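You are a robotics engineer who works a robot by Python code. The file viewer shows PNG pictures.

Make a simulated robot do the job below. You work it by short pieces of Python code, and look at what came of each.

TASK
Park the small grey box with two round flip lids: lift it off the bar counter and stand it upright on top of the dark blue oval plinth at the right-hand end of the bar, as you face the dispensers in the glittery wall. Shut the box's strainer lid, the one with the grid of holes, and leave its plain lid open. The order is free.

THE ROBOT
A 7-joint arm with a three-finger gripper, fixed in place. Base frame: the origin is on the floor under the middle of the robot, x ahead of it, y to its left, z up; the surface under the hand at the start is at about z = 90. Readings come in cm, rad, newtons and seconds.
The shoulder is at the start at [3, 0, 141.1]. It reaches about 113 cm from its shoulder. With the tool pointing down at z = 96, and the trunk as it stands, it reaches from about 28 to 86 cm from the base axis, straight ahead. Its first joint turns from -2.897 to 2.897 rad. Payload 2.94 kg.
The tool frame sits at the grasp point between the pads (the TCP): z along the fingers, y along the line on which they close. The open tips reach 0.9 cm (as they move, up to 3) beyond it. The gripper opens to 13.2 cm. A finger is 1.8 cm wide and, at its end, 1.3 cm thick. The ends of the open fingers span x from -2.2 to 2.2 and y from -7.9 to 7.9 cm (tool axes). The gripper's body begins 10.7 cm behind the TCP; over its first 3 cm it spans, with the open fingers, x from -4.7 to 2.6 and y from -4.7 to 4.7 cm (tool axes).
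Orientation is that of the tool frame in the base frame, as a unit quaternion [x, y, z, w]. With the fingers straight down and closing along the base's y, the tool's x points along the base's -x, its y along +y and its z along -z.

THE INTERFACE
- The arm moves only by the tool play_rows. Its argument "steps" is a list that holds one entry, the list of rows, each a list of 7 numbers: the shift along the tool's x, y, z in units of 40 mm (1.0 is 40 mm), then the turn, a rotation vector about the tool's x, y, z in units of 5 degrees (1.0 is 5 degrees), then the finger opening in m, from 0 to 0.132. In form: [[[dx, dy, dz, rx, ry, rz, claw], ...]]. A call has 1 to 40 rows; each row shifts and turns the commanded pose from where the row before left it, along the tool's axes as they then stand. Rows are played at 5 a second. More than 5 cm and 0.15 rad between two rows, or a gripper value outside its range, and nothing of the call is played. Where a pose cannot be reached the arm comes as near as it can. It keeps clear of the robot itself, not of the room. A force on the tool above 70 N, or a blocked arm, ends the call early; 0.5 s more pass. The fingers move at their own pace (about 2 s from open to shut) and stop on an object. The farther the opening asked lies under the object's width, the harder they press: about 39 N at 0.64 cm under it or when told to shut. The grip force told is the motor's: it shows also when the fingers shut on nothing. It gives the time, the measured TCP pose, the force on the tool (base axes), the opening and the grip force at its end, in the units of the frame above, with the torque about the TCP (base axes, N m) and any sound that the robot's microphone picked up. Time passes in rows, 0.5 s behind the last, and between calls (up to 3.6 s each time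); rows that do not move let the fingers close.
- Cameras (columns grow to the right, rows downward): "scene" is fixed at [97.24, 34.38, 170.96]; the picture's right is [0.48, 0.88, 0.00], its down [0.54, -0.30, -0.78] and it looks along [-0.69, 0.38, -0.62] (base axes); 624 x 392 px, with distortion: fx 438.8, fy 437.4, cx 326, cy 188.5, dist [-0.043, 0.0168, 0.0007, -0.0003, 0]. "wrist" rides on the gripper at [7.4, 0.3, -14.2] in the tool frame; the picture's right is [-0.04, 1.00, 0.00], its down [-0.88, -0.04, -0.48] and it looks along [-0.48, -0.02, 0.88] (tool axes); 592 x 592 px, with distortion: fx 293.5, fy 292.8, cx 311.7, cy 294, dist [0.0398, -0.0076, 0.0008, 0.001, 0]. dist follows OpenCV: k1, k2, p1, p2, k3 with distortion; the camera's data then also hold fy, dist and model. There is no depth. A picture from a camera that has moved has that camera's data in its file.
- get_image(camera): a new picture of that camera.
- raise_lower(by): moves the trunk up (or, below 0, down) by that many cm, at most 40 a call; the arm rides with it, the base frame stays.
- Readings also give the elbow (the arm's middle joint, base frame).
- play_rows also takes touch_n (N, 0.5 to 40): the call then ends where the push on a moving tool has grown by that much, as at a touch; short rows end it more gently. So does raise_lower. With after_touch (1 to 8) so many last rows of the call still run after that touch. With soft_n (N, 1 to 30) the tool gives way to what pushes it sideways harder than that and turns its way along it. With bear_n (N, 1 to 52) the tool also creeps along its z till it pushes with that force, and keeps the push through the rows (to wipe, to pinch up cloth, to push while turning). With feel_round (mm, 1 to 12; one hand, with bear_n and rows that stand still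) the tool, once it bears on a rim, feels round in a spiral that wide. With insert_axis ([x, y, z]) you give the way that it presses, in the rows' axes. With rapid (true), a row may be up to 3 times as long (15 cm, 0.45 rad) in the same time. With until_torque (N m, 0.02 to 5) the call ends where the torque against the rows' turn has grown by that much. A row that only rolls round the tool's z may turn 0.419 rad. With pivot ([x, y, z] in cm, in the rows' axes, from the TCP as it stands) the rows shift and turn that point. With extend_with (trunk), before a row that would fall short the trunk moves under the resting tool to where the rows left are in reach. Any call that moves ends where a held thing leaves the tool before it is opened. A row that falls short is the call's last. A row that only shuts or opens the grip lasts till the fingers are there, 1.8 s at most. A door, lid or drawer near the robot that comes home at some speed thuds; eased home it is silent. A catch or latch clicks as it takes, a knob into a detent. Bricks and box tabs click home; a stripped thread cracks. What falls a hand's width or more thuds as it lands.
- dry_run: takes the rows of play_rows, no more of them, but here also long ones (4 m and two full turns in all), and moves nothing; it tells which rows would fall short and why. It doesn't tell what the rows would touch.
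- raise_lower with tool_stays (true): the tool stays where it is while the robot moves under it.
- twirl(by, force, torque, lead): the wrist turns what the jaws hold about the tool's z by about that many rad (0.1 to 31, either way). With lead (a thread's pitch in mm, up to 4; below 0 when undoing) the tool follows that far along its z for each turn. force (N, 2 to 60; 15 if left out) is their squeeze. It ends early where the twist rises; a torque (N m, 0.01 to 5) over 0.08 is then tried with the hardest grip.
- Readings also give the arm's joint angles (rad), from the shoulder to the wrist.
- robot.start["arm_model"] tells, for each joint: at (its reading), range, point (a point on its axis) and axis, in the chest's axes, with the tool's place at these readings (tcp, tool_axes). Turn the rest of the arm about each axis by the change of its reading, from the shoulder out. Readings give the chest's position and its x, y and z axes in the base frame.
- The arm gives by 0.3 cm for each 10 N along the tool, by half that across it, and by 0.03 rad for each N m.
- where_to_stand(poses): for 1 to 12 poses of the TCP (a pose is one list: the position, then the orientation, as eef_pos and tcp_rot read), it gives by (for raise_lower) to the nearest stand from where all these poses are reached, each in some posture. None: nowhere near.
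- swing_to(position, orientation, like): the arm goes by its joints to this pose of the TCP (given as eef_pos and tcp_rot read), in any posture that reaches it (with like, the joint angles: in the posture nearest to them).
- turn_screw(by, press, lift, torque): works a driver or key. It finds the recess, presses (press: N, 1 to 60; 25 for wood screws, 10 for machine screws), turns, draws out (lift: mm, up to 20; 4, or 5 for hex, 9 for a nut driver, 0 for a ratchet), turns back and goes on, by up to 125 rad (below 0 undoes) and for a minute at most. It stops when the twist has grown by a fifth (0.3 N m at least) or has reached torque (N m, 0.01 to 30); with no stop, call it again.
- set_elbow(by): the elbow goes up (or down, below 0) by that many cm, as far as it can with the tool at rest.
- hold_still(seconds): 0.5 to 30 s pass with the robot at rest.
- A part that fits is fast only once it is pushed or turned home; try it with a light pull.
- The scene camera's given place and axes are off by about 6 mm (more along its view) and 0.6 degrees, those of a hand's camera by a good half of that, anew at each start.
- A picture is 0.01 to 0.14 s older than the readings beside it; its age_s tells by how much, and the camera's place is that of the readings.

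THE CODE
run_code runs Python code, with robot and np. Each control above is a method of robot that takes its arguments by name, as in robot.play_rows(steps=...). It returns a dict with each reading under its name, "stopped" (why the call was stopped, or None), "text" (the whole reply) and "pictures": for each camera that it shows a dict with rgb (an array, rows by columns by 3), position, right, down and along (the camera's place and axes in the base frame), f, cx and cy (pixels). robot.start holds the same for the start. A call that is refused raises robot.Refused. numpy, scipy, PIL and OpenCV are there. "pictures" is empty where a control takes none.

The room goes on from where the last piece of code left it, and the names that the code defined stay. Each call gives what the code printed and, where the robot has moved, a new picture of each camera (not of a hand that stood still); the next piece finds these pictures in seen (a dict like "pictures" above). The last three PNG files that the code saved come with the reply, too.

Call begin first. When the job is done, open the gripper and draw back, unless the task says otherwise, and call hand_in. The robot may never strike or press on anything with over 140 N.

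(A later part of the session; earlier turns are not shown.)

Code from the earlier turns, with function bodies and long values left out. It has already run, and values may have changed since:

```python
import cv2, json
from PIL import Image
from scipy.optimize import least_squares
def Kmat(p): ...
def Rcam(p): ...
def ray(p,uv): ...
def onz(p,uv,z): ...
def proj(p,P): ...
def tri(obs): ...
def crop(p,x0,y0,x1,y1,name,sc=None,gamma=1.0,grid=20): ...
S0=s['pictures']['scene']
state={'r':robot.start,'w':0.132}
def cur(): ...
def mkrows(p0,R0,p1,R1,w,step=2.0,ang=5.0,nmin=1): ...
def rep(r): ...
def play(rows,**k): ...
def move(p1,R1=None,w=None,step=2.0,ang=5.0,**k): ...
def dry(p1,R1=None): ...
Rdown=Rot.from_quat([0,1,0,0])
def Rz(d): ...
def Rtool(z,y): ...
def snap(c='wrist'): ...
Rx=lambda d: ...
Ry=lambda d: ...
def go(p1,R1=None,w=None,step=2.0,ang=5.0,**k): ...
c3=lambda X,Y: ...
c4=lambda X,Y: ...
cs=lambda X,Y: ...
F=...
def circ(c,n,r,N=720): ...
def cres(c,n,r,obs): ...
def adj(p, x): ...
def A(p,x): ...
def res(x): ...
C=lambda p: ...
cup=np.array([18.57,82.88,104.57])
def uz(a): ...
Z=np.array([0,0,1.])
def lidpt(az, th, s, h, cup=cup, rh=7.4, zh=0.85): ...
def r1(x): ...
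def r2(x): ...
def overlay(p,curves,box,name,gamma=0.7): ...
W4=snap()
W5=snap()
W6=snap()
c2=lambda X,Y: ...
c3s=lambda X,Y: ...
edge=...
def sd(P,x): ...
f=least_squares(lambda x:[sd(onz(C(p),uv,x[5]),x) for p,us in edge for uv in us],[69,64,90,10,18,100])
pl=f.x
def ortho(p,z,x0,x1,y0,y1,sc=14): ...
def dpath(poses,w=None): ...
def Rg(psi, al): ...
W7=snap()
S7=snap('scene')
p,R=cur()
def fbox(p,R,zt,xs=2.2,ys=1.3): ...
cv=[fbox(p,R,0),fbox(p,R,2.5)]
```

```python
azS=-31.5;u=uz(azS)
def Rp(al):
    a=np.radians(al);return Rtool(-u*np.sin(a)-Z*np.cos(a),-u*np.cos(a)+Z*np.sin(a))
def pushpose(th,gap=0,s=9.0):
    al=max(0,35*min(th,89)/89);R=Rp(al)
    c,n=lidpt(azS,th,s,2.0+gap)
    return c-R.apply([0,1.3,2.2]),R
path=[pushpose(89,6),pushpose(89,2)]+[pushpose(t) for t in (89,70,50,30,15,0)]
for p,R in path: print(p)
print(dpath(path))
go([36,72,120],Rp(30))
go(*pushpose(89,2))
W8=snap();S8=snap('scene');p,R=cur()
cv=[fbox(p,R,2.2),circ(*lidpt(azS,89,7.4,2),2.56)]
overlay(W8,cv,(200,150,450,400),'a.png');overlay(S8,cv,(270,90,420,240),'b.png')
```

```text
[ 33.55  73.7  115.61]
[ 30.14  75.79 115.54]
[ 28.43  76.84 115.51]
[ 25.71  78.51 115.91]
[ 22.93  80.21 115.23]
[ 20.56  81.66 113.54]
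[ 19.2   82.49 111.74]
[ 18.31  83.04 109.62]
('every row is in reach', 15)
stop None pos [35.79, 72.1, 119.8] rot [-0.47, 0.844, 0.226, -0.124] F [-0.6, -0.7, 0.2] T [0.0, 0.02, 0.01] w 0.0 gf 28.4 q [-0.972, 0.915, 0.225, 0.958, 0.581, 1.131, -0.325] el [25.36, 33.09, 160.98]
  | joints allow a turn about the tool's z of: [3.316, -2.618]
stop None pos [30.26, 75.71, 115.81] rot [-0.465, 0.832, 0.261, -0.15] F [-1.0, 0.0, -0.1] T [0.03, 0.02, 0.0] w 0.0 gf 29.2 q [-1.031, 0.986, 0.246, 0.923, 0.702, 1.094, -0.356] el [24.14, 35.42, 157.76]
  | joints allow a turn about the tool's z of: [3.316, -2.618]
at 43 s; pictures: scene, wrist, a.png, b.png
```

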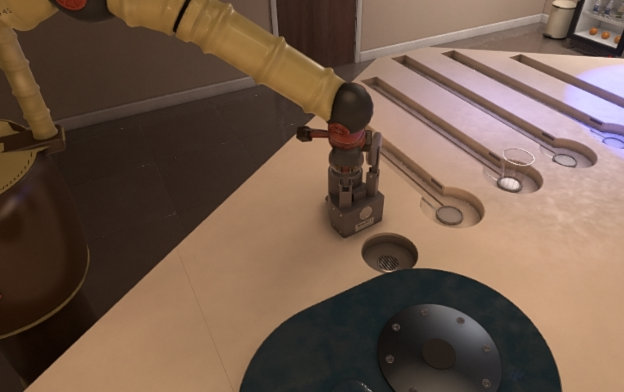

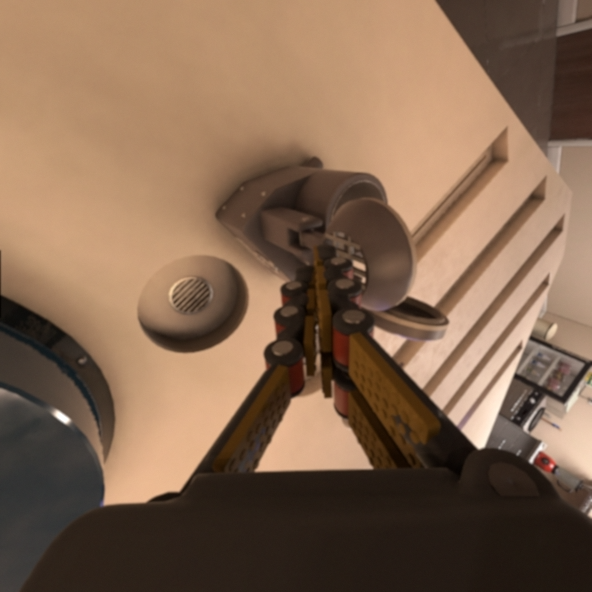

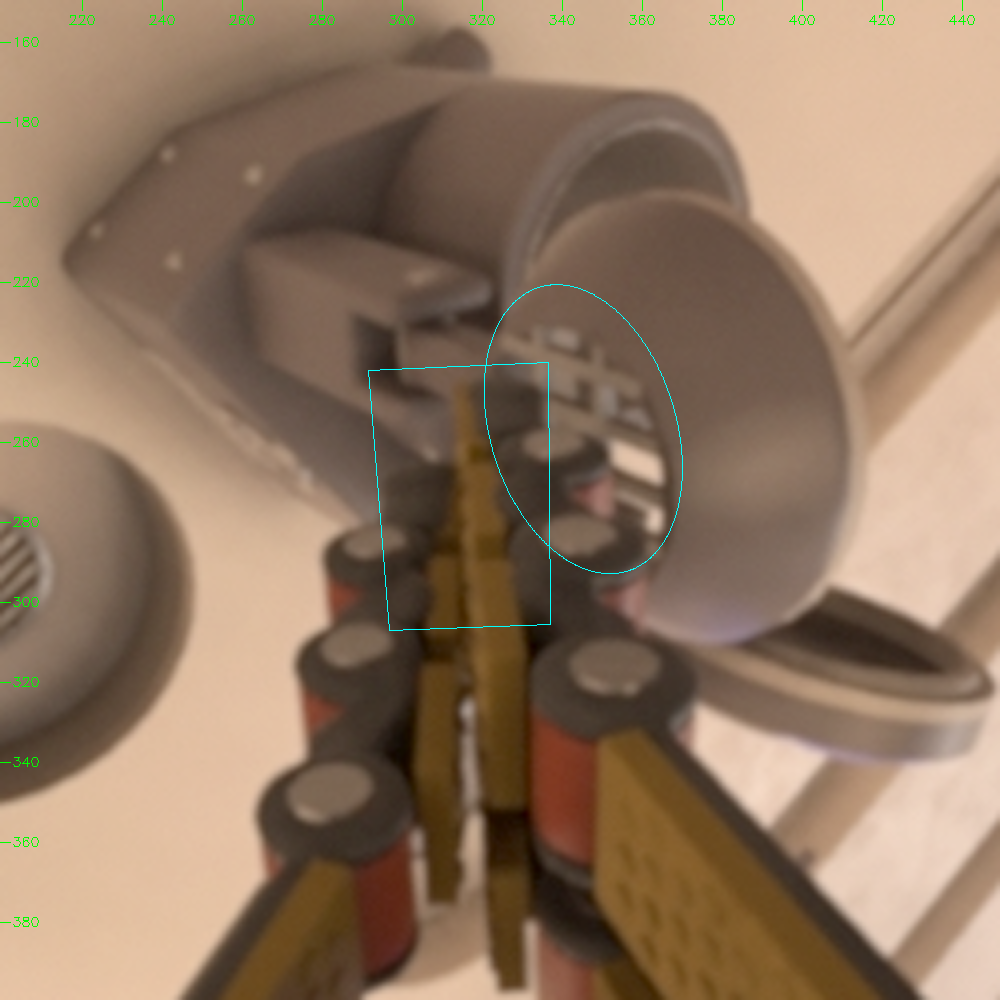

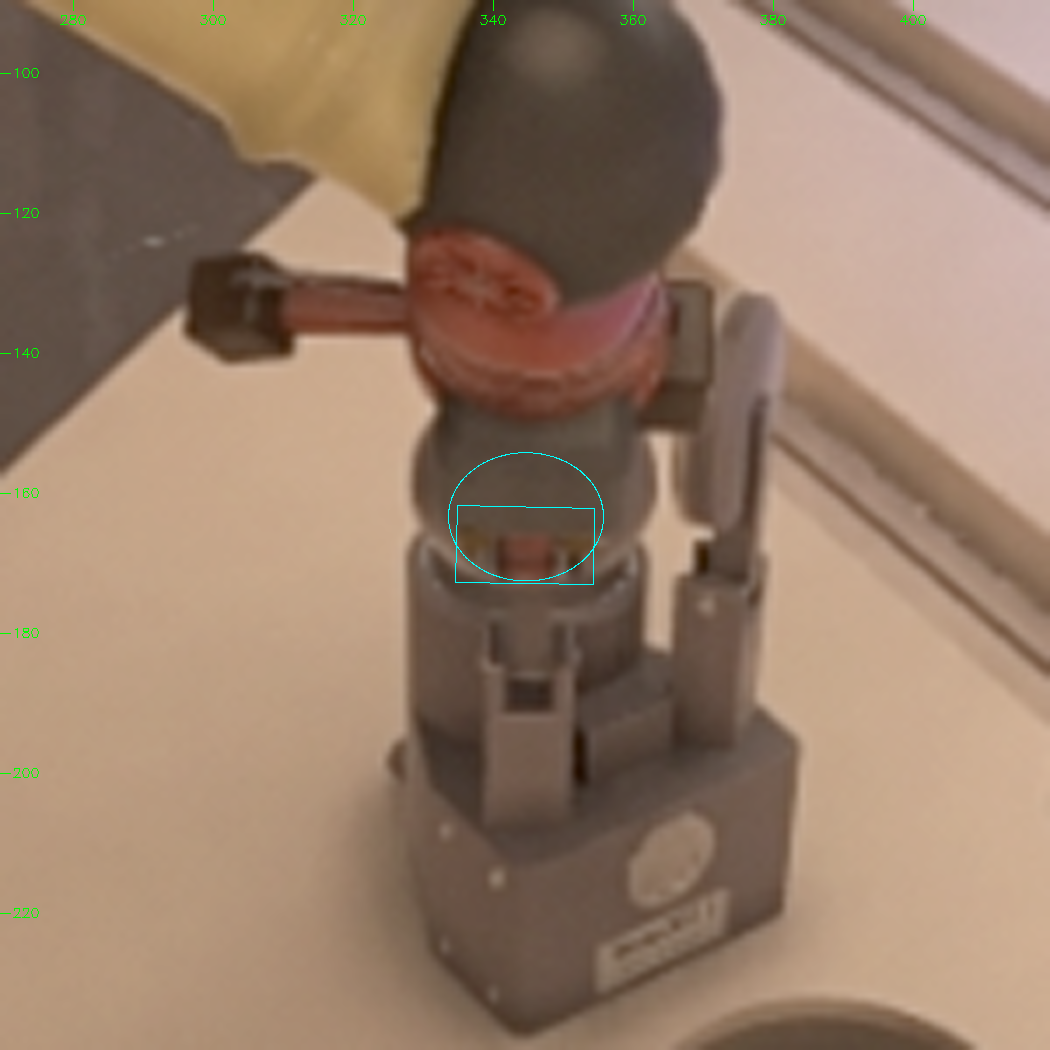

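```python
def follow(poses,step=0.4,ang=2,**k):
    p0,R0=cur();rows=[]
    for p,R in poses:
        rows+=mkrows(p0,R0,p,R,state['w'],step,ang);p0,R0=np.array(p,float),R
    return play(rows,**k)
follow([pushpose(t) for t in (89,83,77,70)],touch_n=6)
def look(th):
    W=snap();S=snap('scene');p,R=cur()
    cv=[circ(*lidpt(azS,th,7.4,2),2.56),circ(*lidpt(azS,th,7.4,-0.5),4.1),circ(cup,Z,4.3)]+[circ(tri([(C(p),uv) for p,uv in F[k]])[0],[0,1,0],0.4) for k in('sBF','sBB','sTF','sTB')]
    overlay(W,cv,(200,130,450,380),'a.png');overlay(S,cv,(270,90,420,240),'b.png');return W,S
_=look(70)
```

```text
stop None pos [25.65, 78.49, 115.84] rot [-0.475, 0.846, 0.211, -0.118] F [1.3, 0.3, -0.1] T [-0.02, 0.02, -0.03] w 0.0 gf 28.7 q [-1.136, 0.976, 0.229, 0.923, 0.574, 1.025, -0.195] el [20.22, 37.17, 158.38]
  | joints allow a turn about the tool's z of: [3.142, -2.793]
at 47 s; pictures: scene, wrist, a.png, b.png
```

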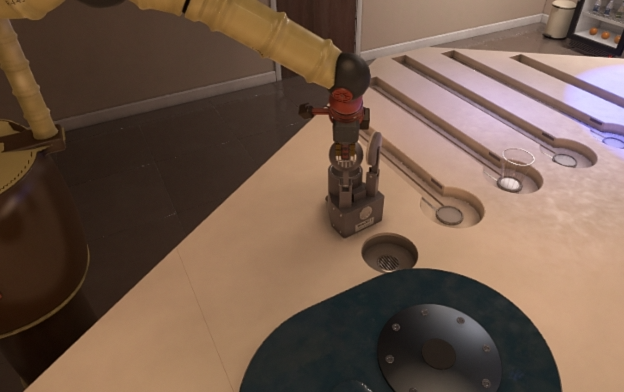

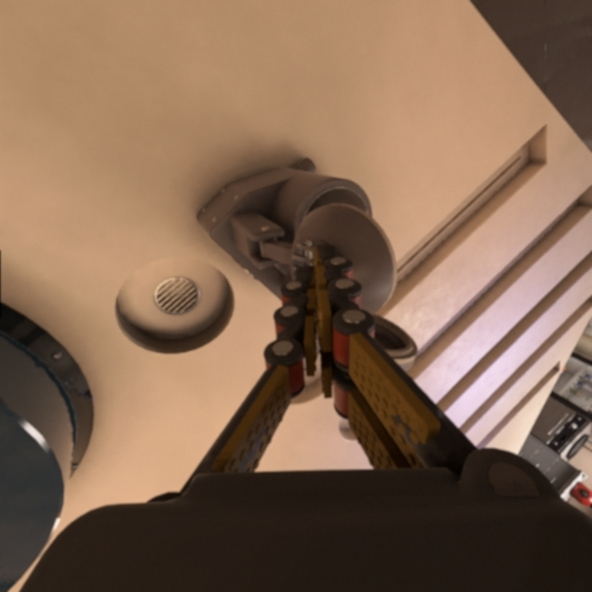

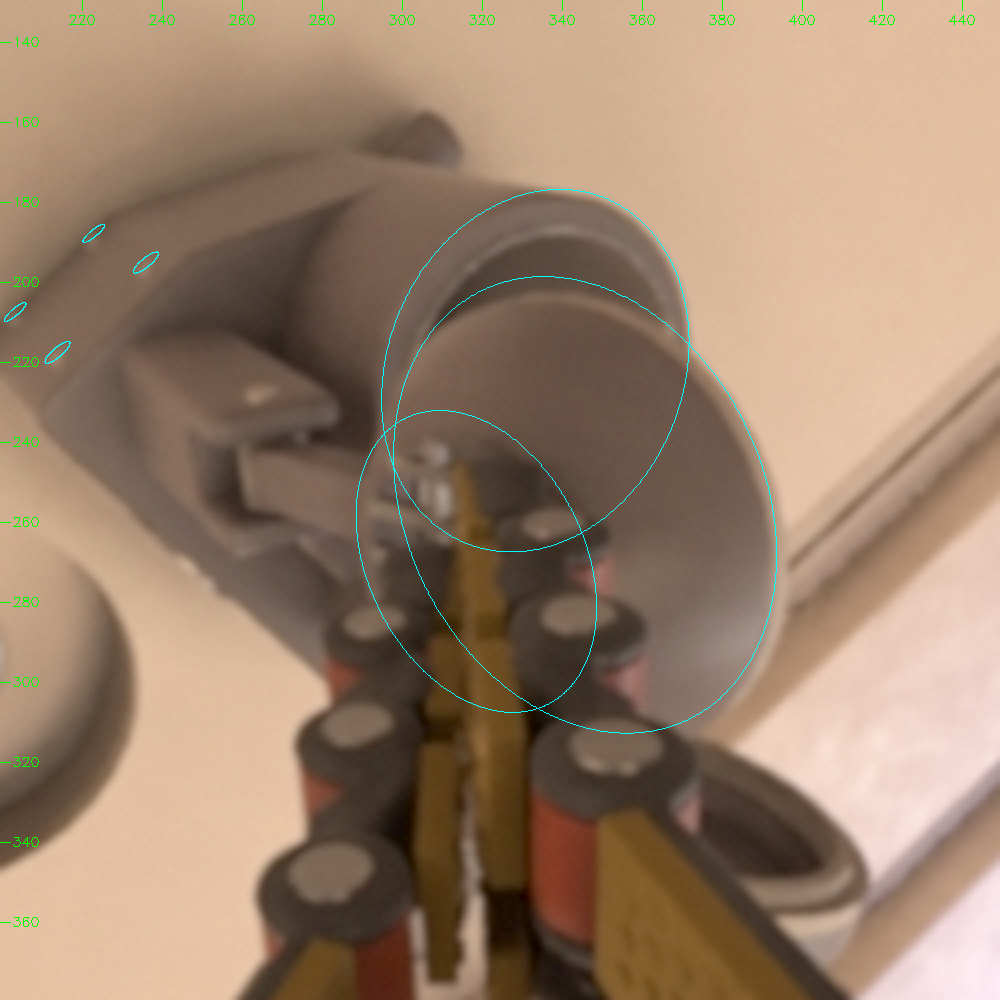

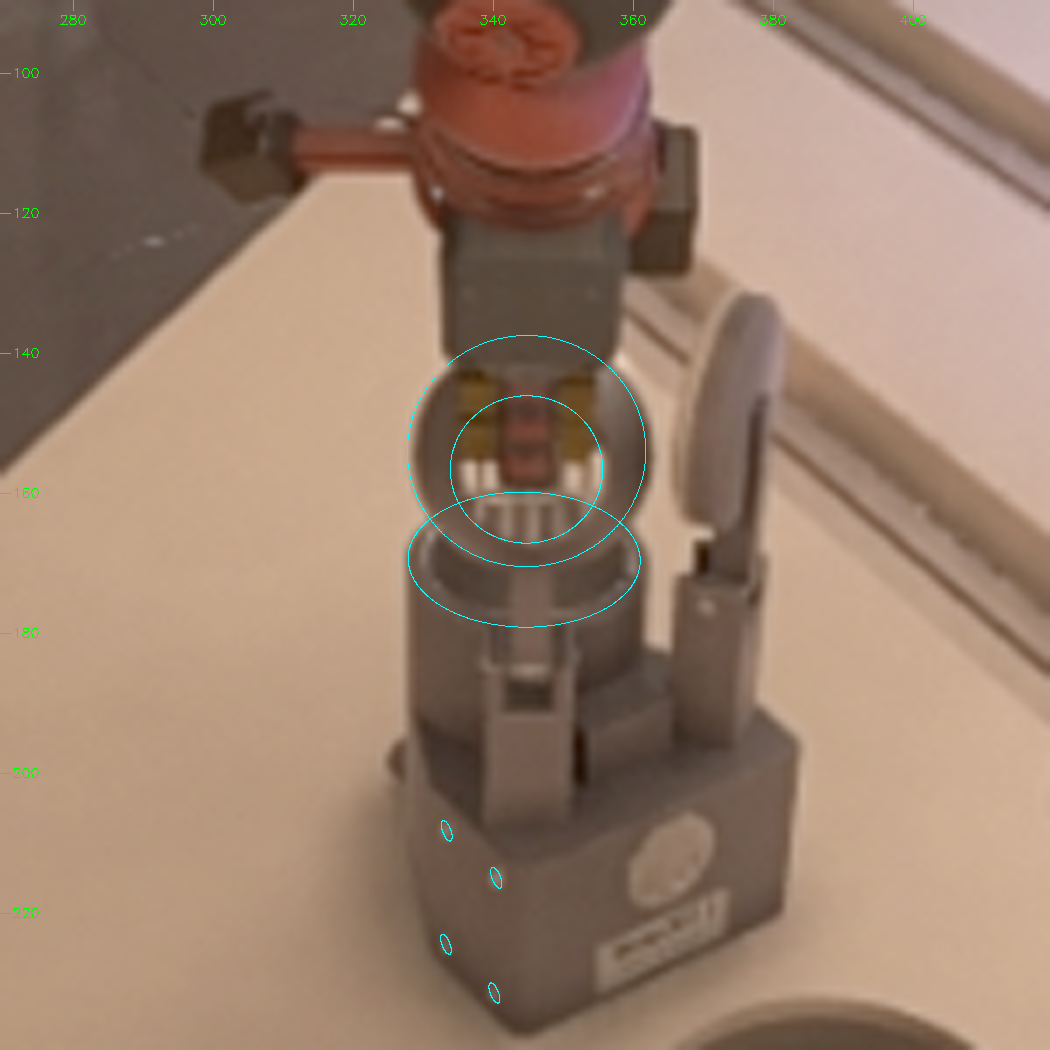

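```python
follow([pushpose(t) for t in (63,56,49,42,35,28,20)],touch_n=6)
_=look(20)
```

```text
stop None pos [19.66, 82.29, 112.28] rot [-0.487, 0.871, 0.058, -0.032] F [0.3, 0.0, 0.4] T [0.02, 0.01, 0.0] w 0.0 gf 28.8 q [-1.332, 1.133, 0.133, 0.763, 0.141, 1.07, 0.248] el [13.25, 41.79, 154.19]
  | joints allow a turn about the tool's z of: [2.618, -3.142]
at 52 s; pictures: scene, wrist, a.png, b.png
```

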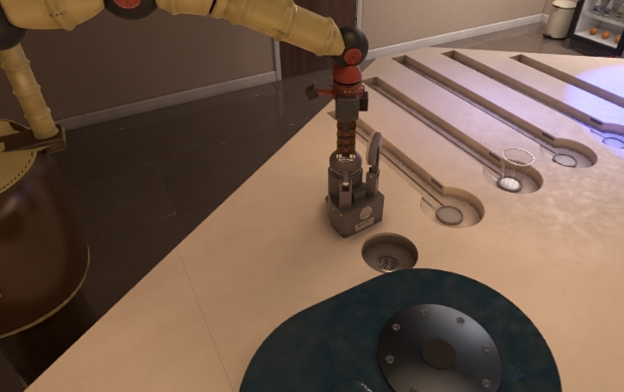

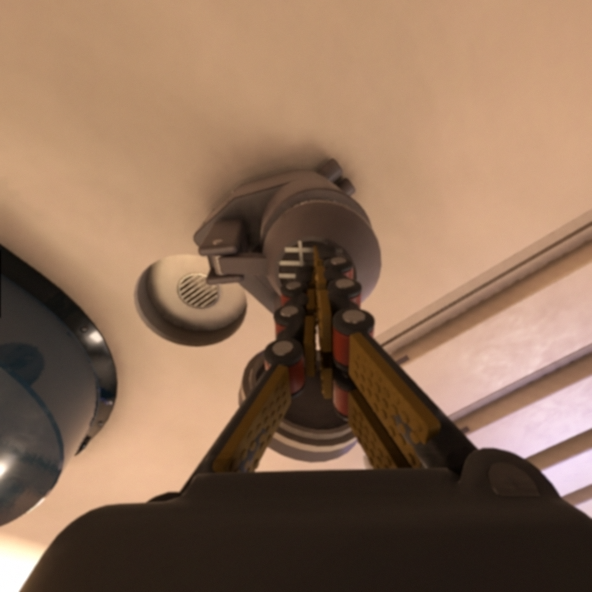

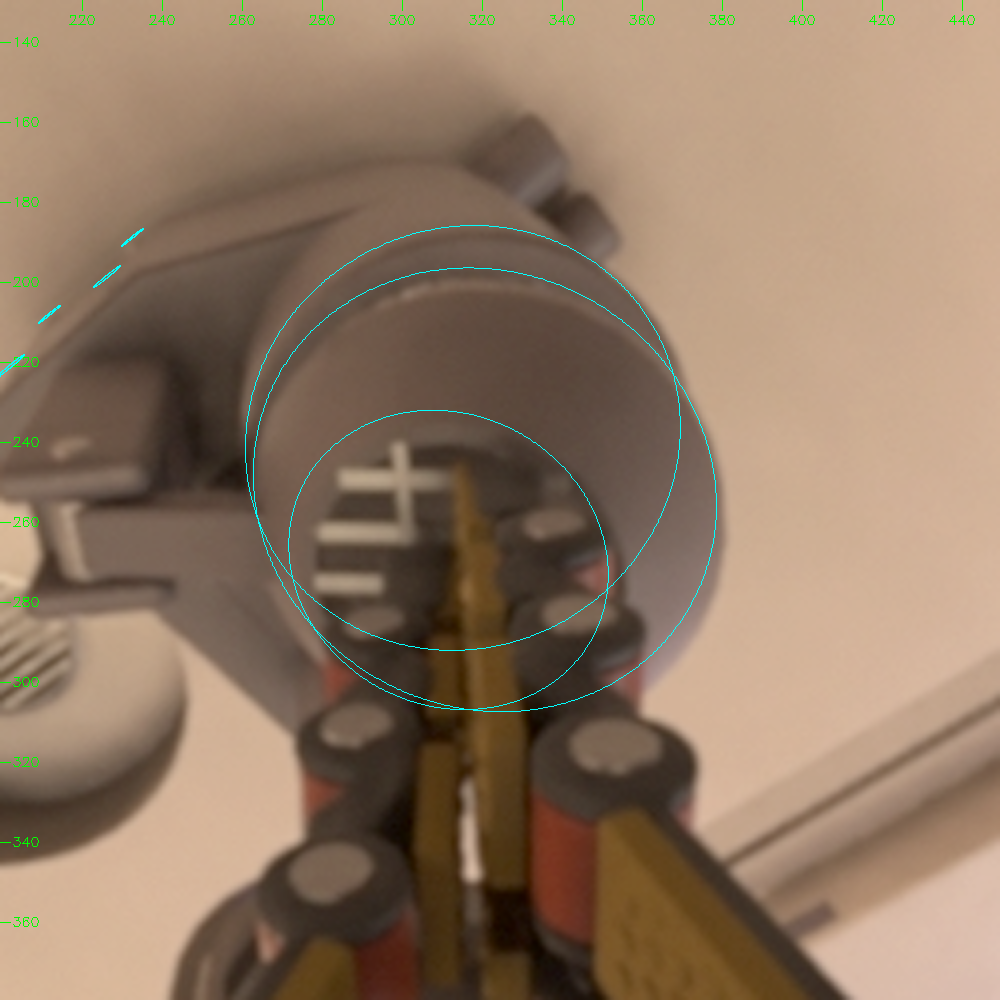

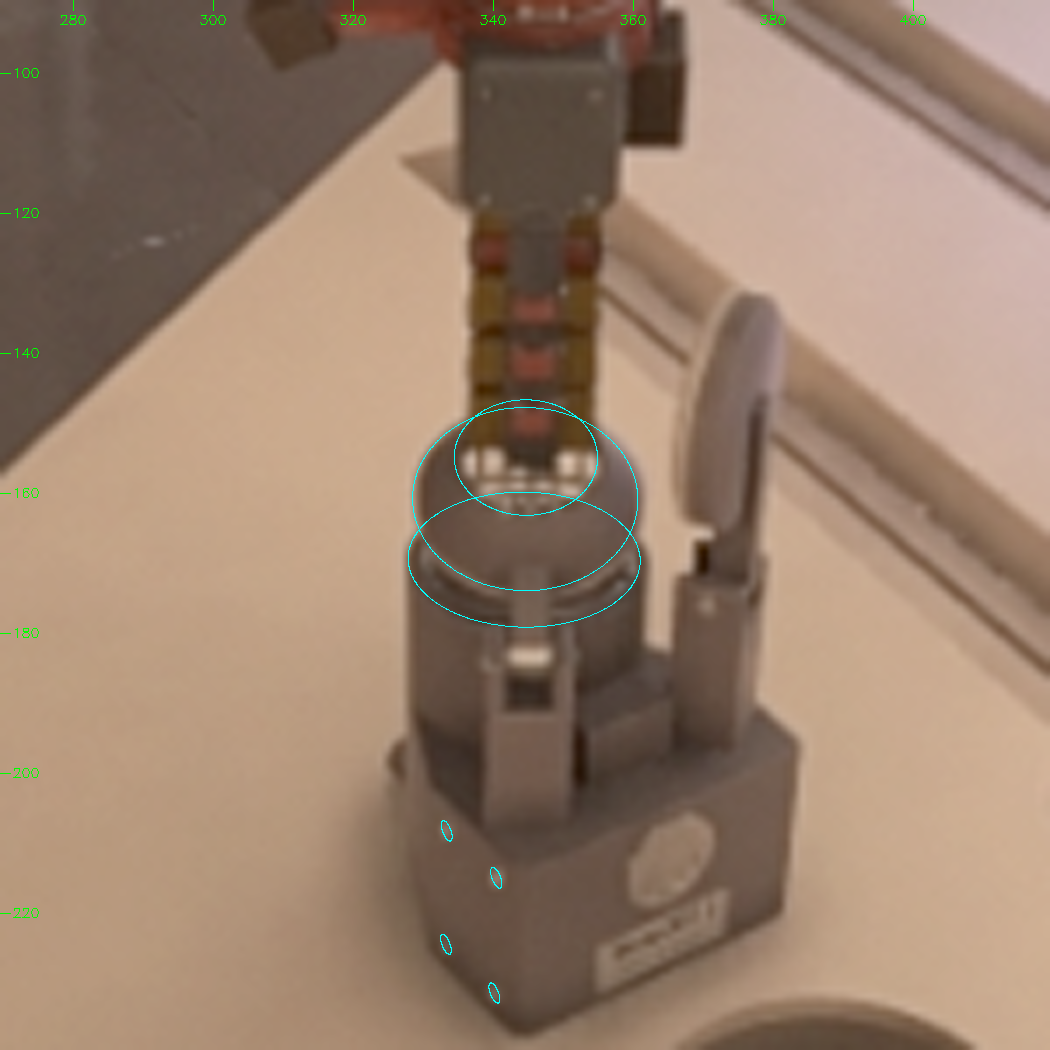

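```python
pe,Re=pushpose(0)
r=follow([pushpose(t) for t in (14,8,4,0)]+[(pe-[0,0,0.8],Re)],step=0.15,ang=1,touch_n=6)
rep(robot.hold_still(seconds=1))
_=look(0)
```

```text
stop stopped in row 25: the force on the tool changed by as much as was asked; the commanded pose now lies on the row's line, as far along as the tool got pos [18.34, 83.03, 110.01] rot [-0.49, 0.872, -0.001, 0.001] F [0.4, 0.8, 1.0] T [0.05, 0.02, 0.0] w 0.0 gf 29.0 q [-1.389, 1.246, 0.082, 0.654, -0.002, 1.152, 0.365] el [11.08, 43.45, 150.35]
  | joints allow a turn about the tool's z of: [2.618, -3.316]
  | stopped in row 25: the force on the tool changed by as much as was asked; the commanded pose now lies on the row's line, as far along as the tool got
stop None pos [18.37, 83.01, 110.14] rot [-0.489, 0.872, 0.0, 0.0] F [-1.1, 1.9, 0.5] T [0.05, 0.06, -0.03] w 0.0 gf 28.9 q [-1.388, 1.236, 0.087, 0.665, -0.002, 1.143, 0.365] el [10.97, 43.13, 150.65]
  | mean force: [-1.01, 1.68, 0.62]
at 59 s; pictures: scene, wrist, a.png, b.png
```

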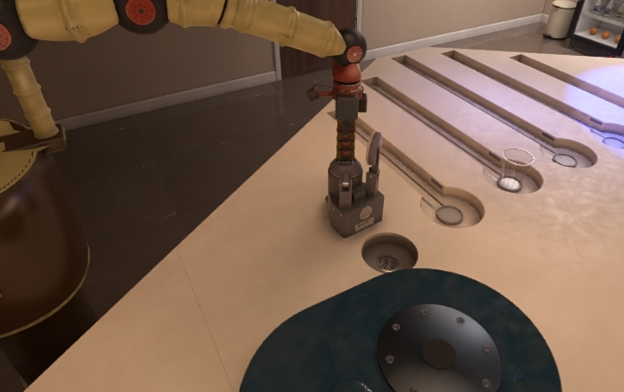

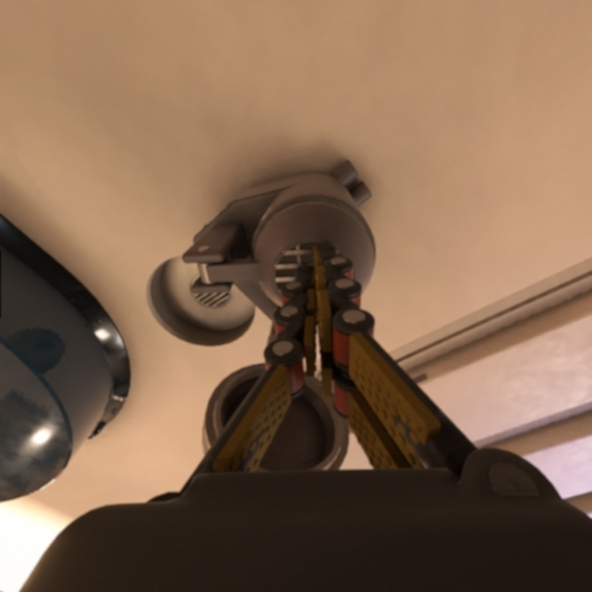

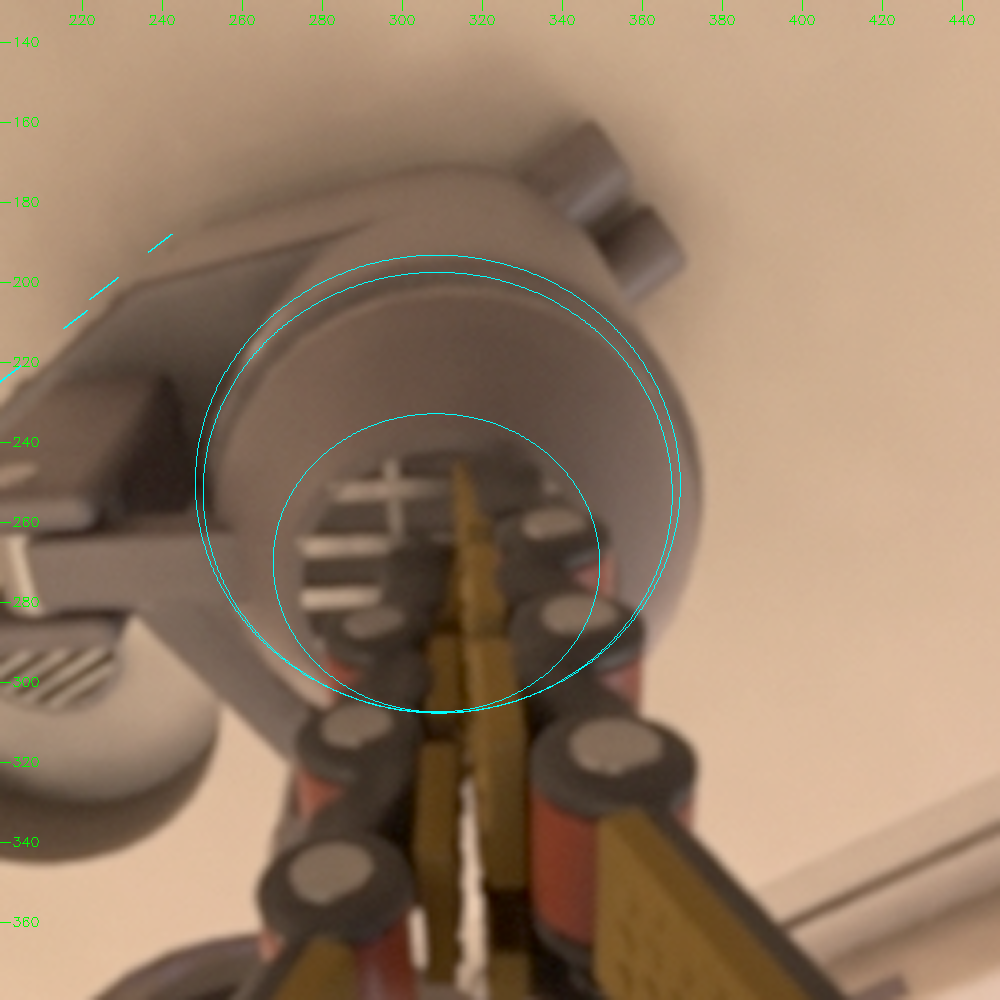

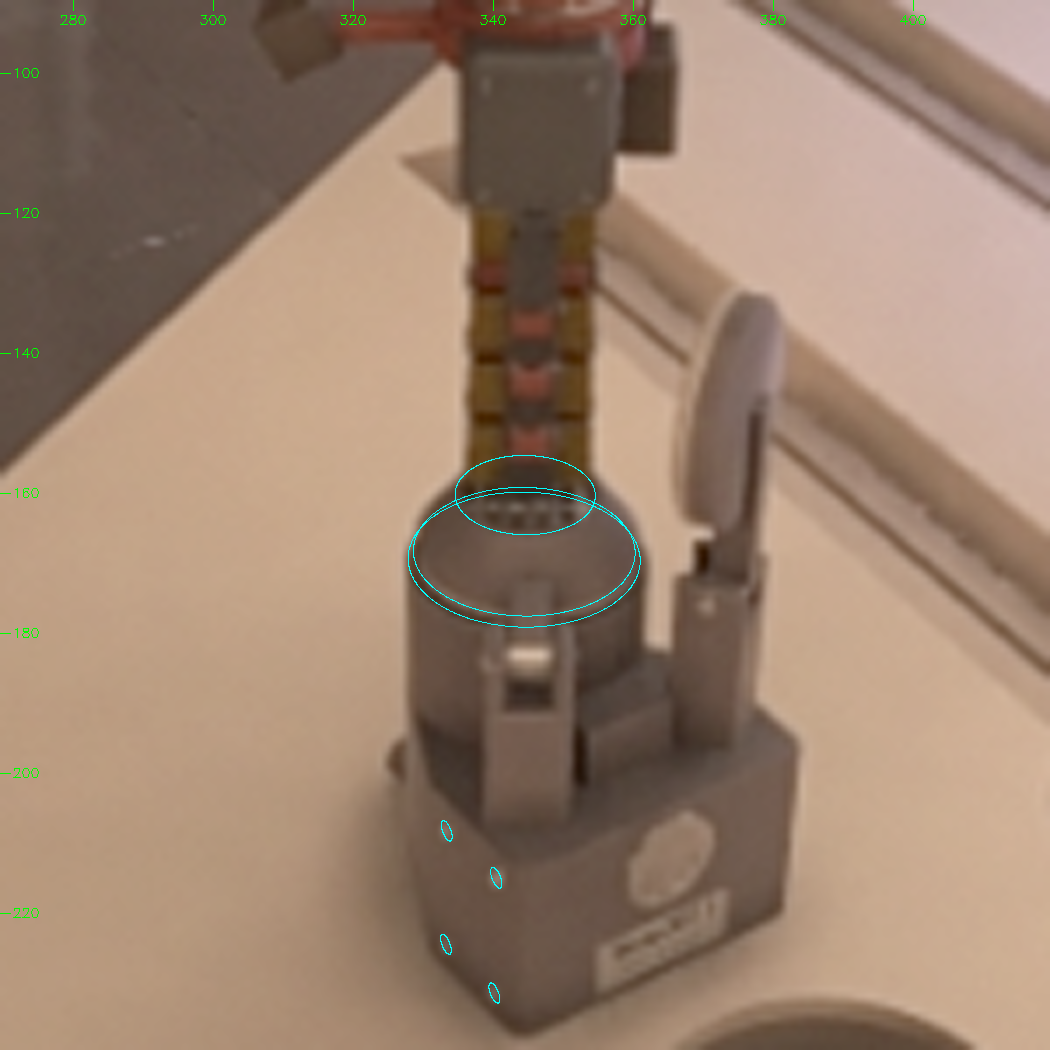

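```python
go([18.5,82.5,113.5],step=0.8)
go([19,69,112],Rx(10)*Rz(70)*Rdown)
go([19,68,101],Rx(25)*Rz(80)*Rdown,w=0.132)
W9=snap()
cv=[circ(*lidpt(azS,0,7.4,2),2.56),circ(cup,Z,4.3)]
crop(W9,200,250,430,480,'a.png',gamma=0.7);overlay(W9,cv,(200,250,430,480),'b.png')
```

```text
stop None pos [18.61, 82.58, 113.36] rot [-0.49, 0.872, 0.0, 0.002] F [0.5, -0.4, 0.7] T [-0.05, -0.02, 0.0] w 0.0 gf 28.8 q [-1.386, 1.173, 0.093, 0.705, -0.002, 1.161, 0.363] el [10.84, 42.52, 153.04]
  | joints allow a turn about the tool's z of: [2.618, -3.316]
stop None pos [18.86, 68.87, 111.87] rot [-0.571, 0.816, 0.071, 0.049] F [-0.3, 0.5, -0.4] T [0.0, 0.02, 0.02] w 0.0 gf 29.0 q [-1.328, 0.632, 0.431, 1.351, 0.08, 0.553, 0.042] el [11.29, 33.88, 167.06]
  | joints allow a turn about the tool's z of: [2.967, -2.967]
stop None pos [18.86, 67.92, 101.35] rot [-0.627, 0.748, 0.164, 0.143] F [-0.2, -0.4, 0.2] T [-0.01, -0.03, -0.02] w 11.01 gf 0.1 q [-1.3, 0.497, 0.981, 1.126, 0.792, 0.15, -0.86] el [11.93, 31.9, 159.23]
  | joints allow a turn about the tool's z of: [5.061, -2.618]
at 64 s; pictures: scene, wrist, a.png, b.png
```

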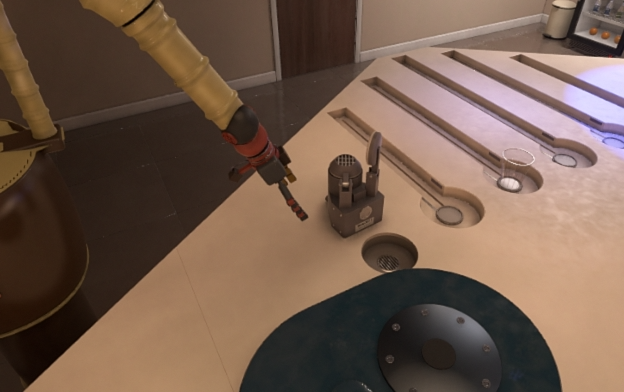

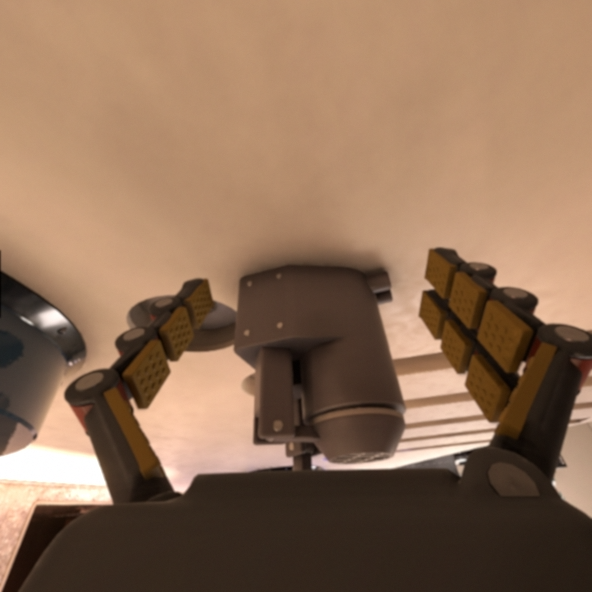

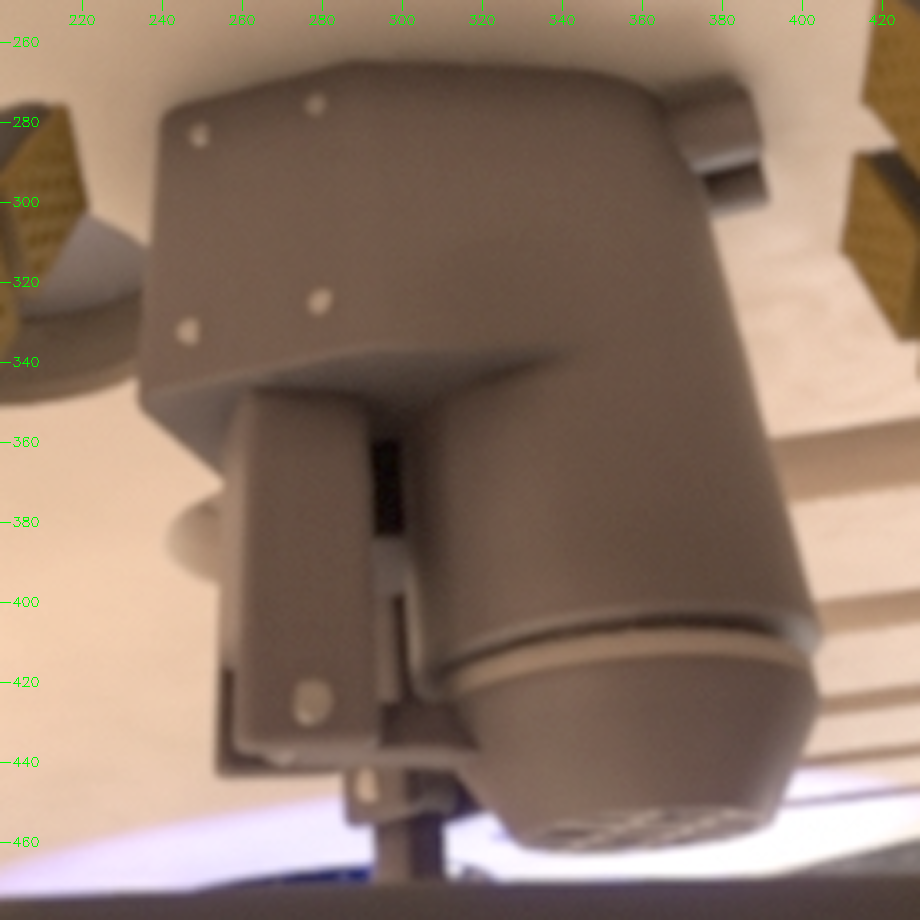

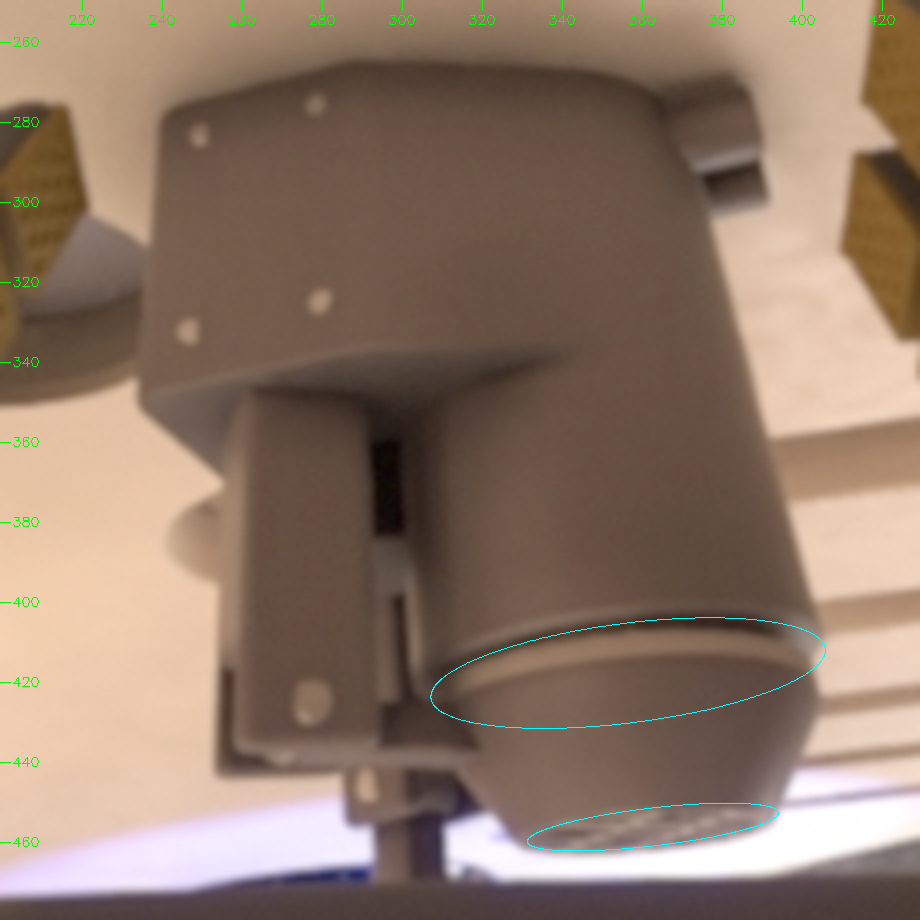

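```python
c9=lambda X,Y:(200+X/4-.5,250+Y/4-.5)
def onplane(p,uv,P0,n):
    o,d=ray(C(p),uv);return o+d*((P0-o)@n)/(d@n)
sTB=np.array([23.4,76.76,97.41]);nn=uz(4.2-90)
for X in [(360,345),(138,402),(350,62),(162,112),(319,301),(188,331)]: print(onplane(W9,c9(*X),sTB,nn))
cup=np.array([18.45,83.0,104.5])
RG=Rg(15,2);PG=np.array([18.45,83.0,102.5])
path=[([19,68,113],Rx(8)*Rz(50)*Rdown),([18.5,70,113],RG),(PG+[0,0,10.5],RG),(PG,RG)]
print(dpath(path))
```

```text
[22.7  76.71 98.67]
[27.84 77.09 98.86]
[22.61 76.7  90.48]
[27.81 77.08 90.52]
[23.6  76.77 97.35]
[26.73 77.   97.35]
('every row is in reach', 11)
at 64 s; pictures: scene, wrist
```

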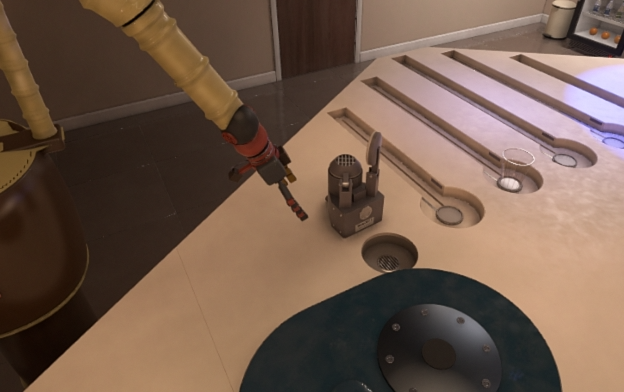

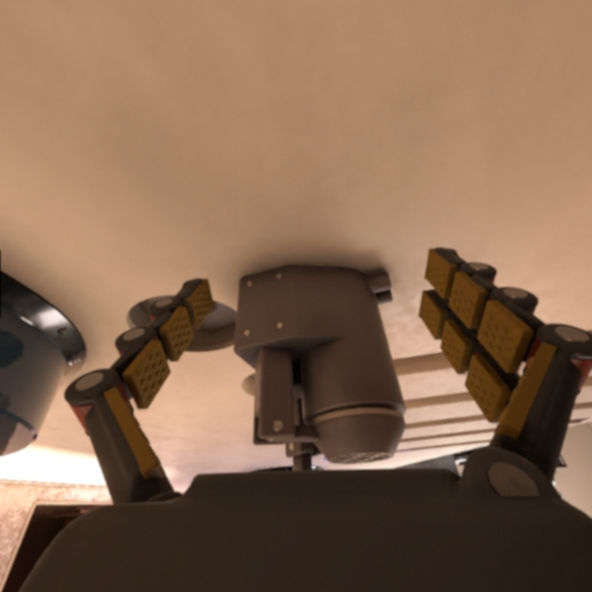

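```python
go([19,67,108],Rx(15)*Rz(70)*Rdown,w=0.115)
go([19,68,113],Rx(8)*Rz(50)*Rdown)
go([18.5,70,113],RG)
go(PG+[0,0,10],RG,step=1.0,touch_n=5)
W10=snap();S10=snap('scene')
cv=[circ(cup+[0,0,3],Z,2.56),circ(cup,Z,4.3)]
overlay(W10,cv,(130,130,500,500),'a.png');overlay(S10,cv,(270,70,440,240),'b.png')
```

```text
stop None pos [19.02, 67.04, 107.81] rot [-0.567, 0.813, 0.109, 0.072] F [-0.2, 0.3, -0.1] T [0.01, 0.01, 0.01] w 11.49 gf 0.0 q [-1.307, 0.654, 0.426, 1.478, 0.229, 0.333, -0.12] el [12.32, 34.26, 166.31]
  | joints allow a turn about the tool's z of: [3.142, -2.793]
stop None pos [19.16, 67.95, 113.05] rot [-0.425, 0.903, 0.064, 0.03] F [-0.6, -0.2, 0.3] T [0.0, -0.04, -0.01] w 11.49 gf 0.0 q [-1.325, 0.665, 0.326, 1.424, 0.063, 0.586, 0.394] el [11.43, 33.68, 168.28]
  | joints allow a turn about the tool's z of: [2.618, -3.316]
stop None pos [18.46, 70.1, 112.82] rot [-0.126, 0.992, 0.0, 0.017] F [-0.1, -0.2, -0.7] T [0.02, 0.02, 0.02] w 11.49 gf 0.1 q [-1.365, 0.789, 0.26, 1.265, -0.044, 0.81, 1.14] el [10.66, 36.35, 165.27]
  | joints allow a turn about the tool's z of: [1.745, -4.014]
stop None pos [18.4, 82.92, 112.68] rot [-0.133, 0.991, 0.003, 0.019] F [-0.3, -0.3, -0.7] T [0.04, -0.02, 0.01] w 11.49 gf 0.1 q [-1.4, 1.199, 0.049, 0.737, -0.038, 1.133, 1.148] el [10.2, 42.76, 153.04]
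  | joints allow a turn about the tool's z of: [1.745, -4.014]
at 75 s; pictures: scene, wrist, a.png, b.png
```

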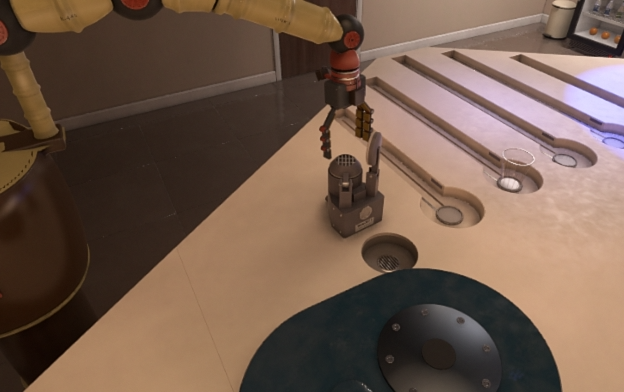

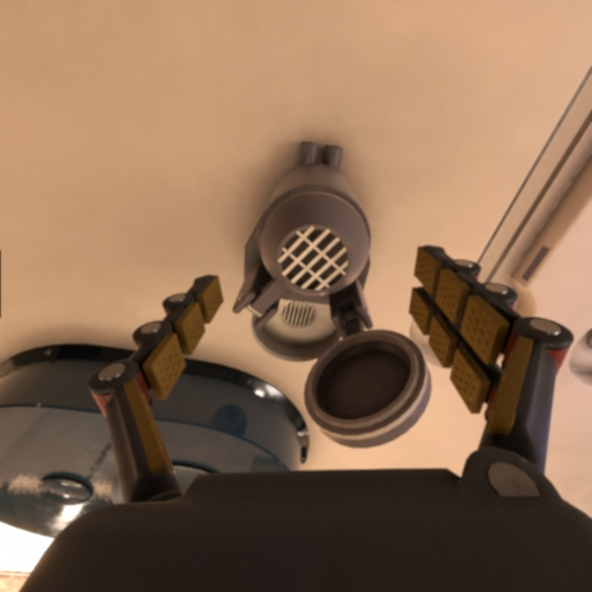

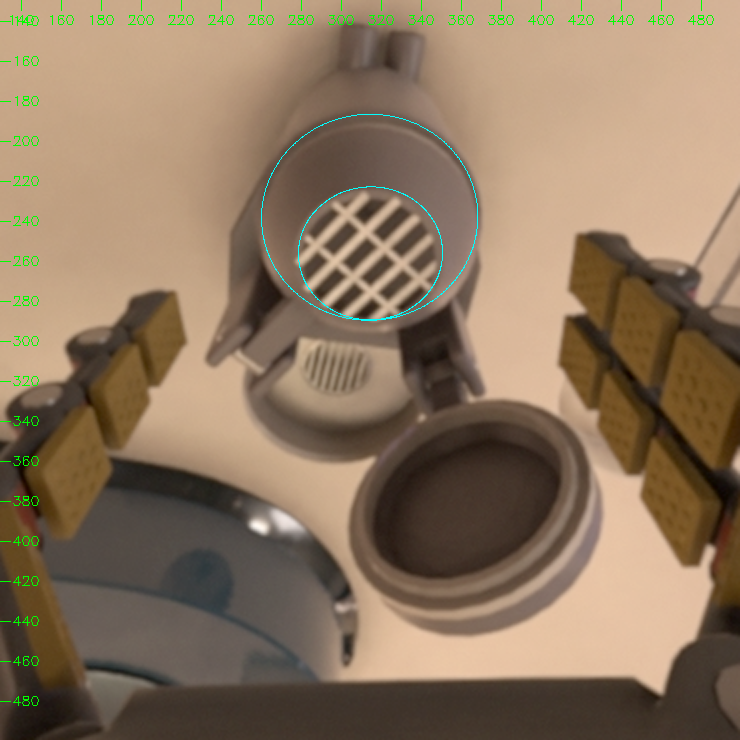

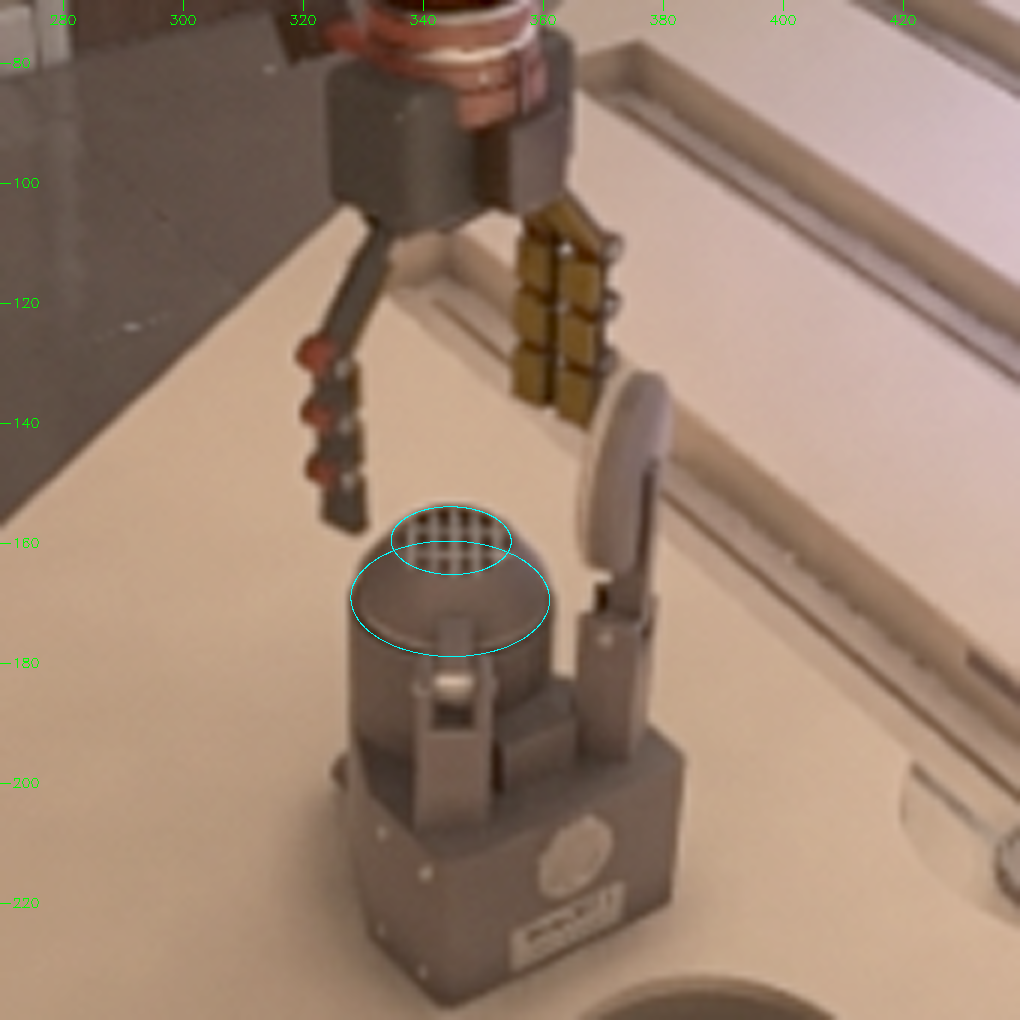

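```python
RG=Rg(15,0.5);PG=np.array([18.5,83.0,102.2])
go(PG,RG,step=0.5,touch_n=4)
W11=snap();S11=snap('scene')
crop(S11,290,110,420,240,'b.png',gamma=0.7)
```

```text
stop None pos [18.52, 83.16, 102.06] rot [-0.132, 0.991, 0.001, 0.004] F [-0.4, -0.8, 0.3] T [0.02, -0.01, -0.02] w 11.49 gf 0.1 q [-1.389, 1.391, 0.047, 0.604, -0.01, 1.089, 1.127] el [11.28, 44.32, 144.78]
  | joints allow a turn about the tool's z of: [1.745, -4.014]
at 81 s; pictures: scene, wrist, b.png
```

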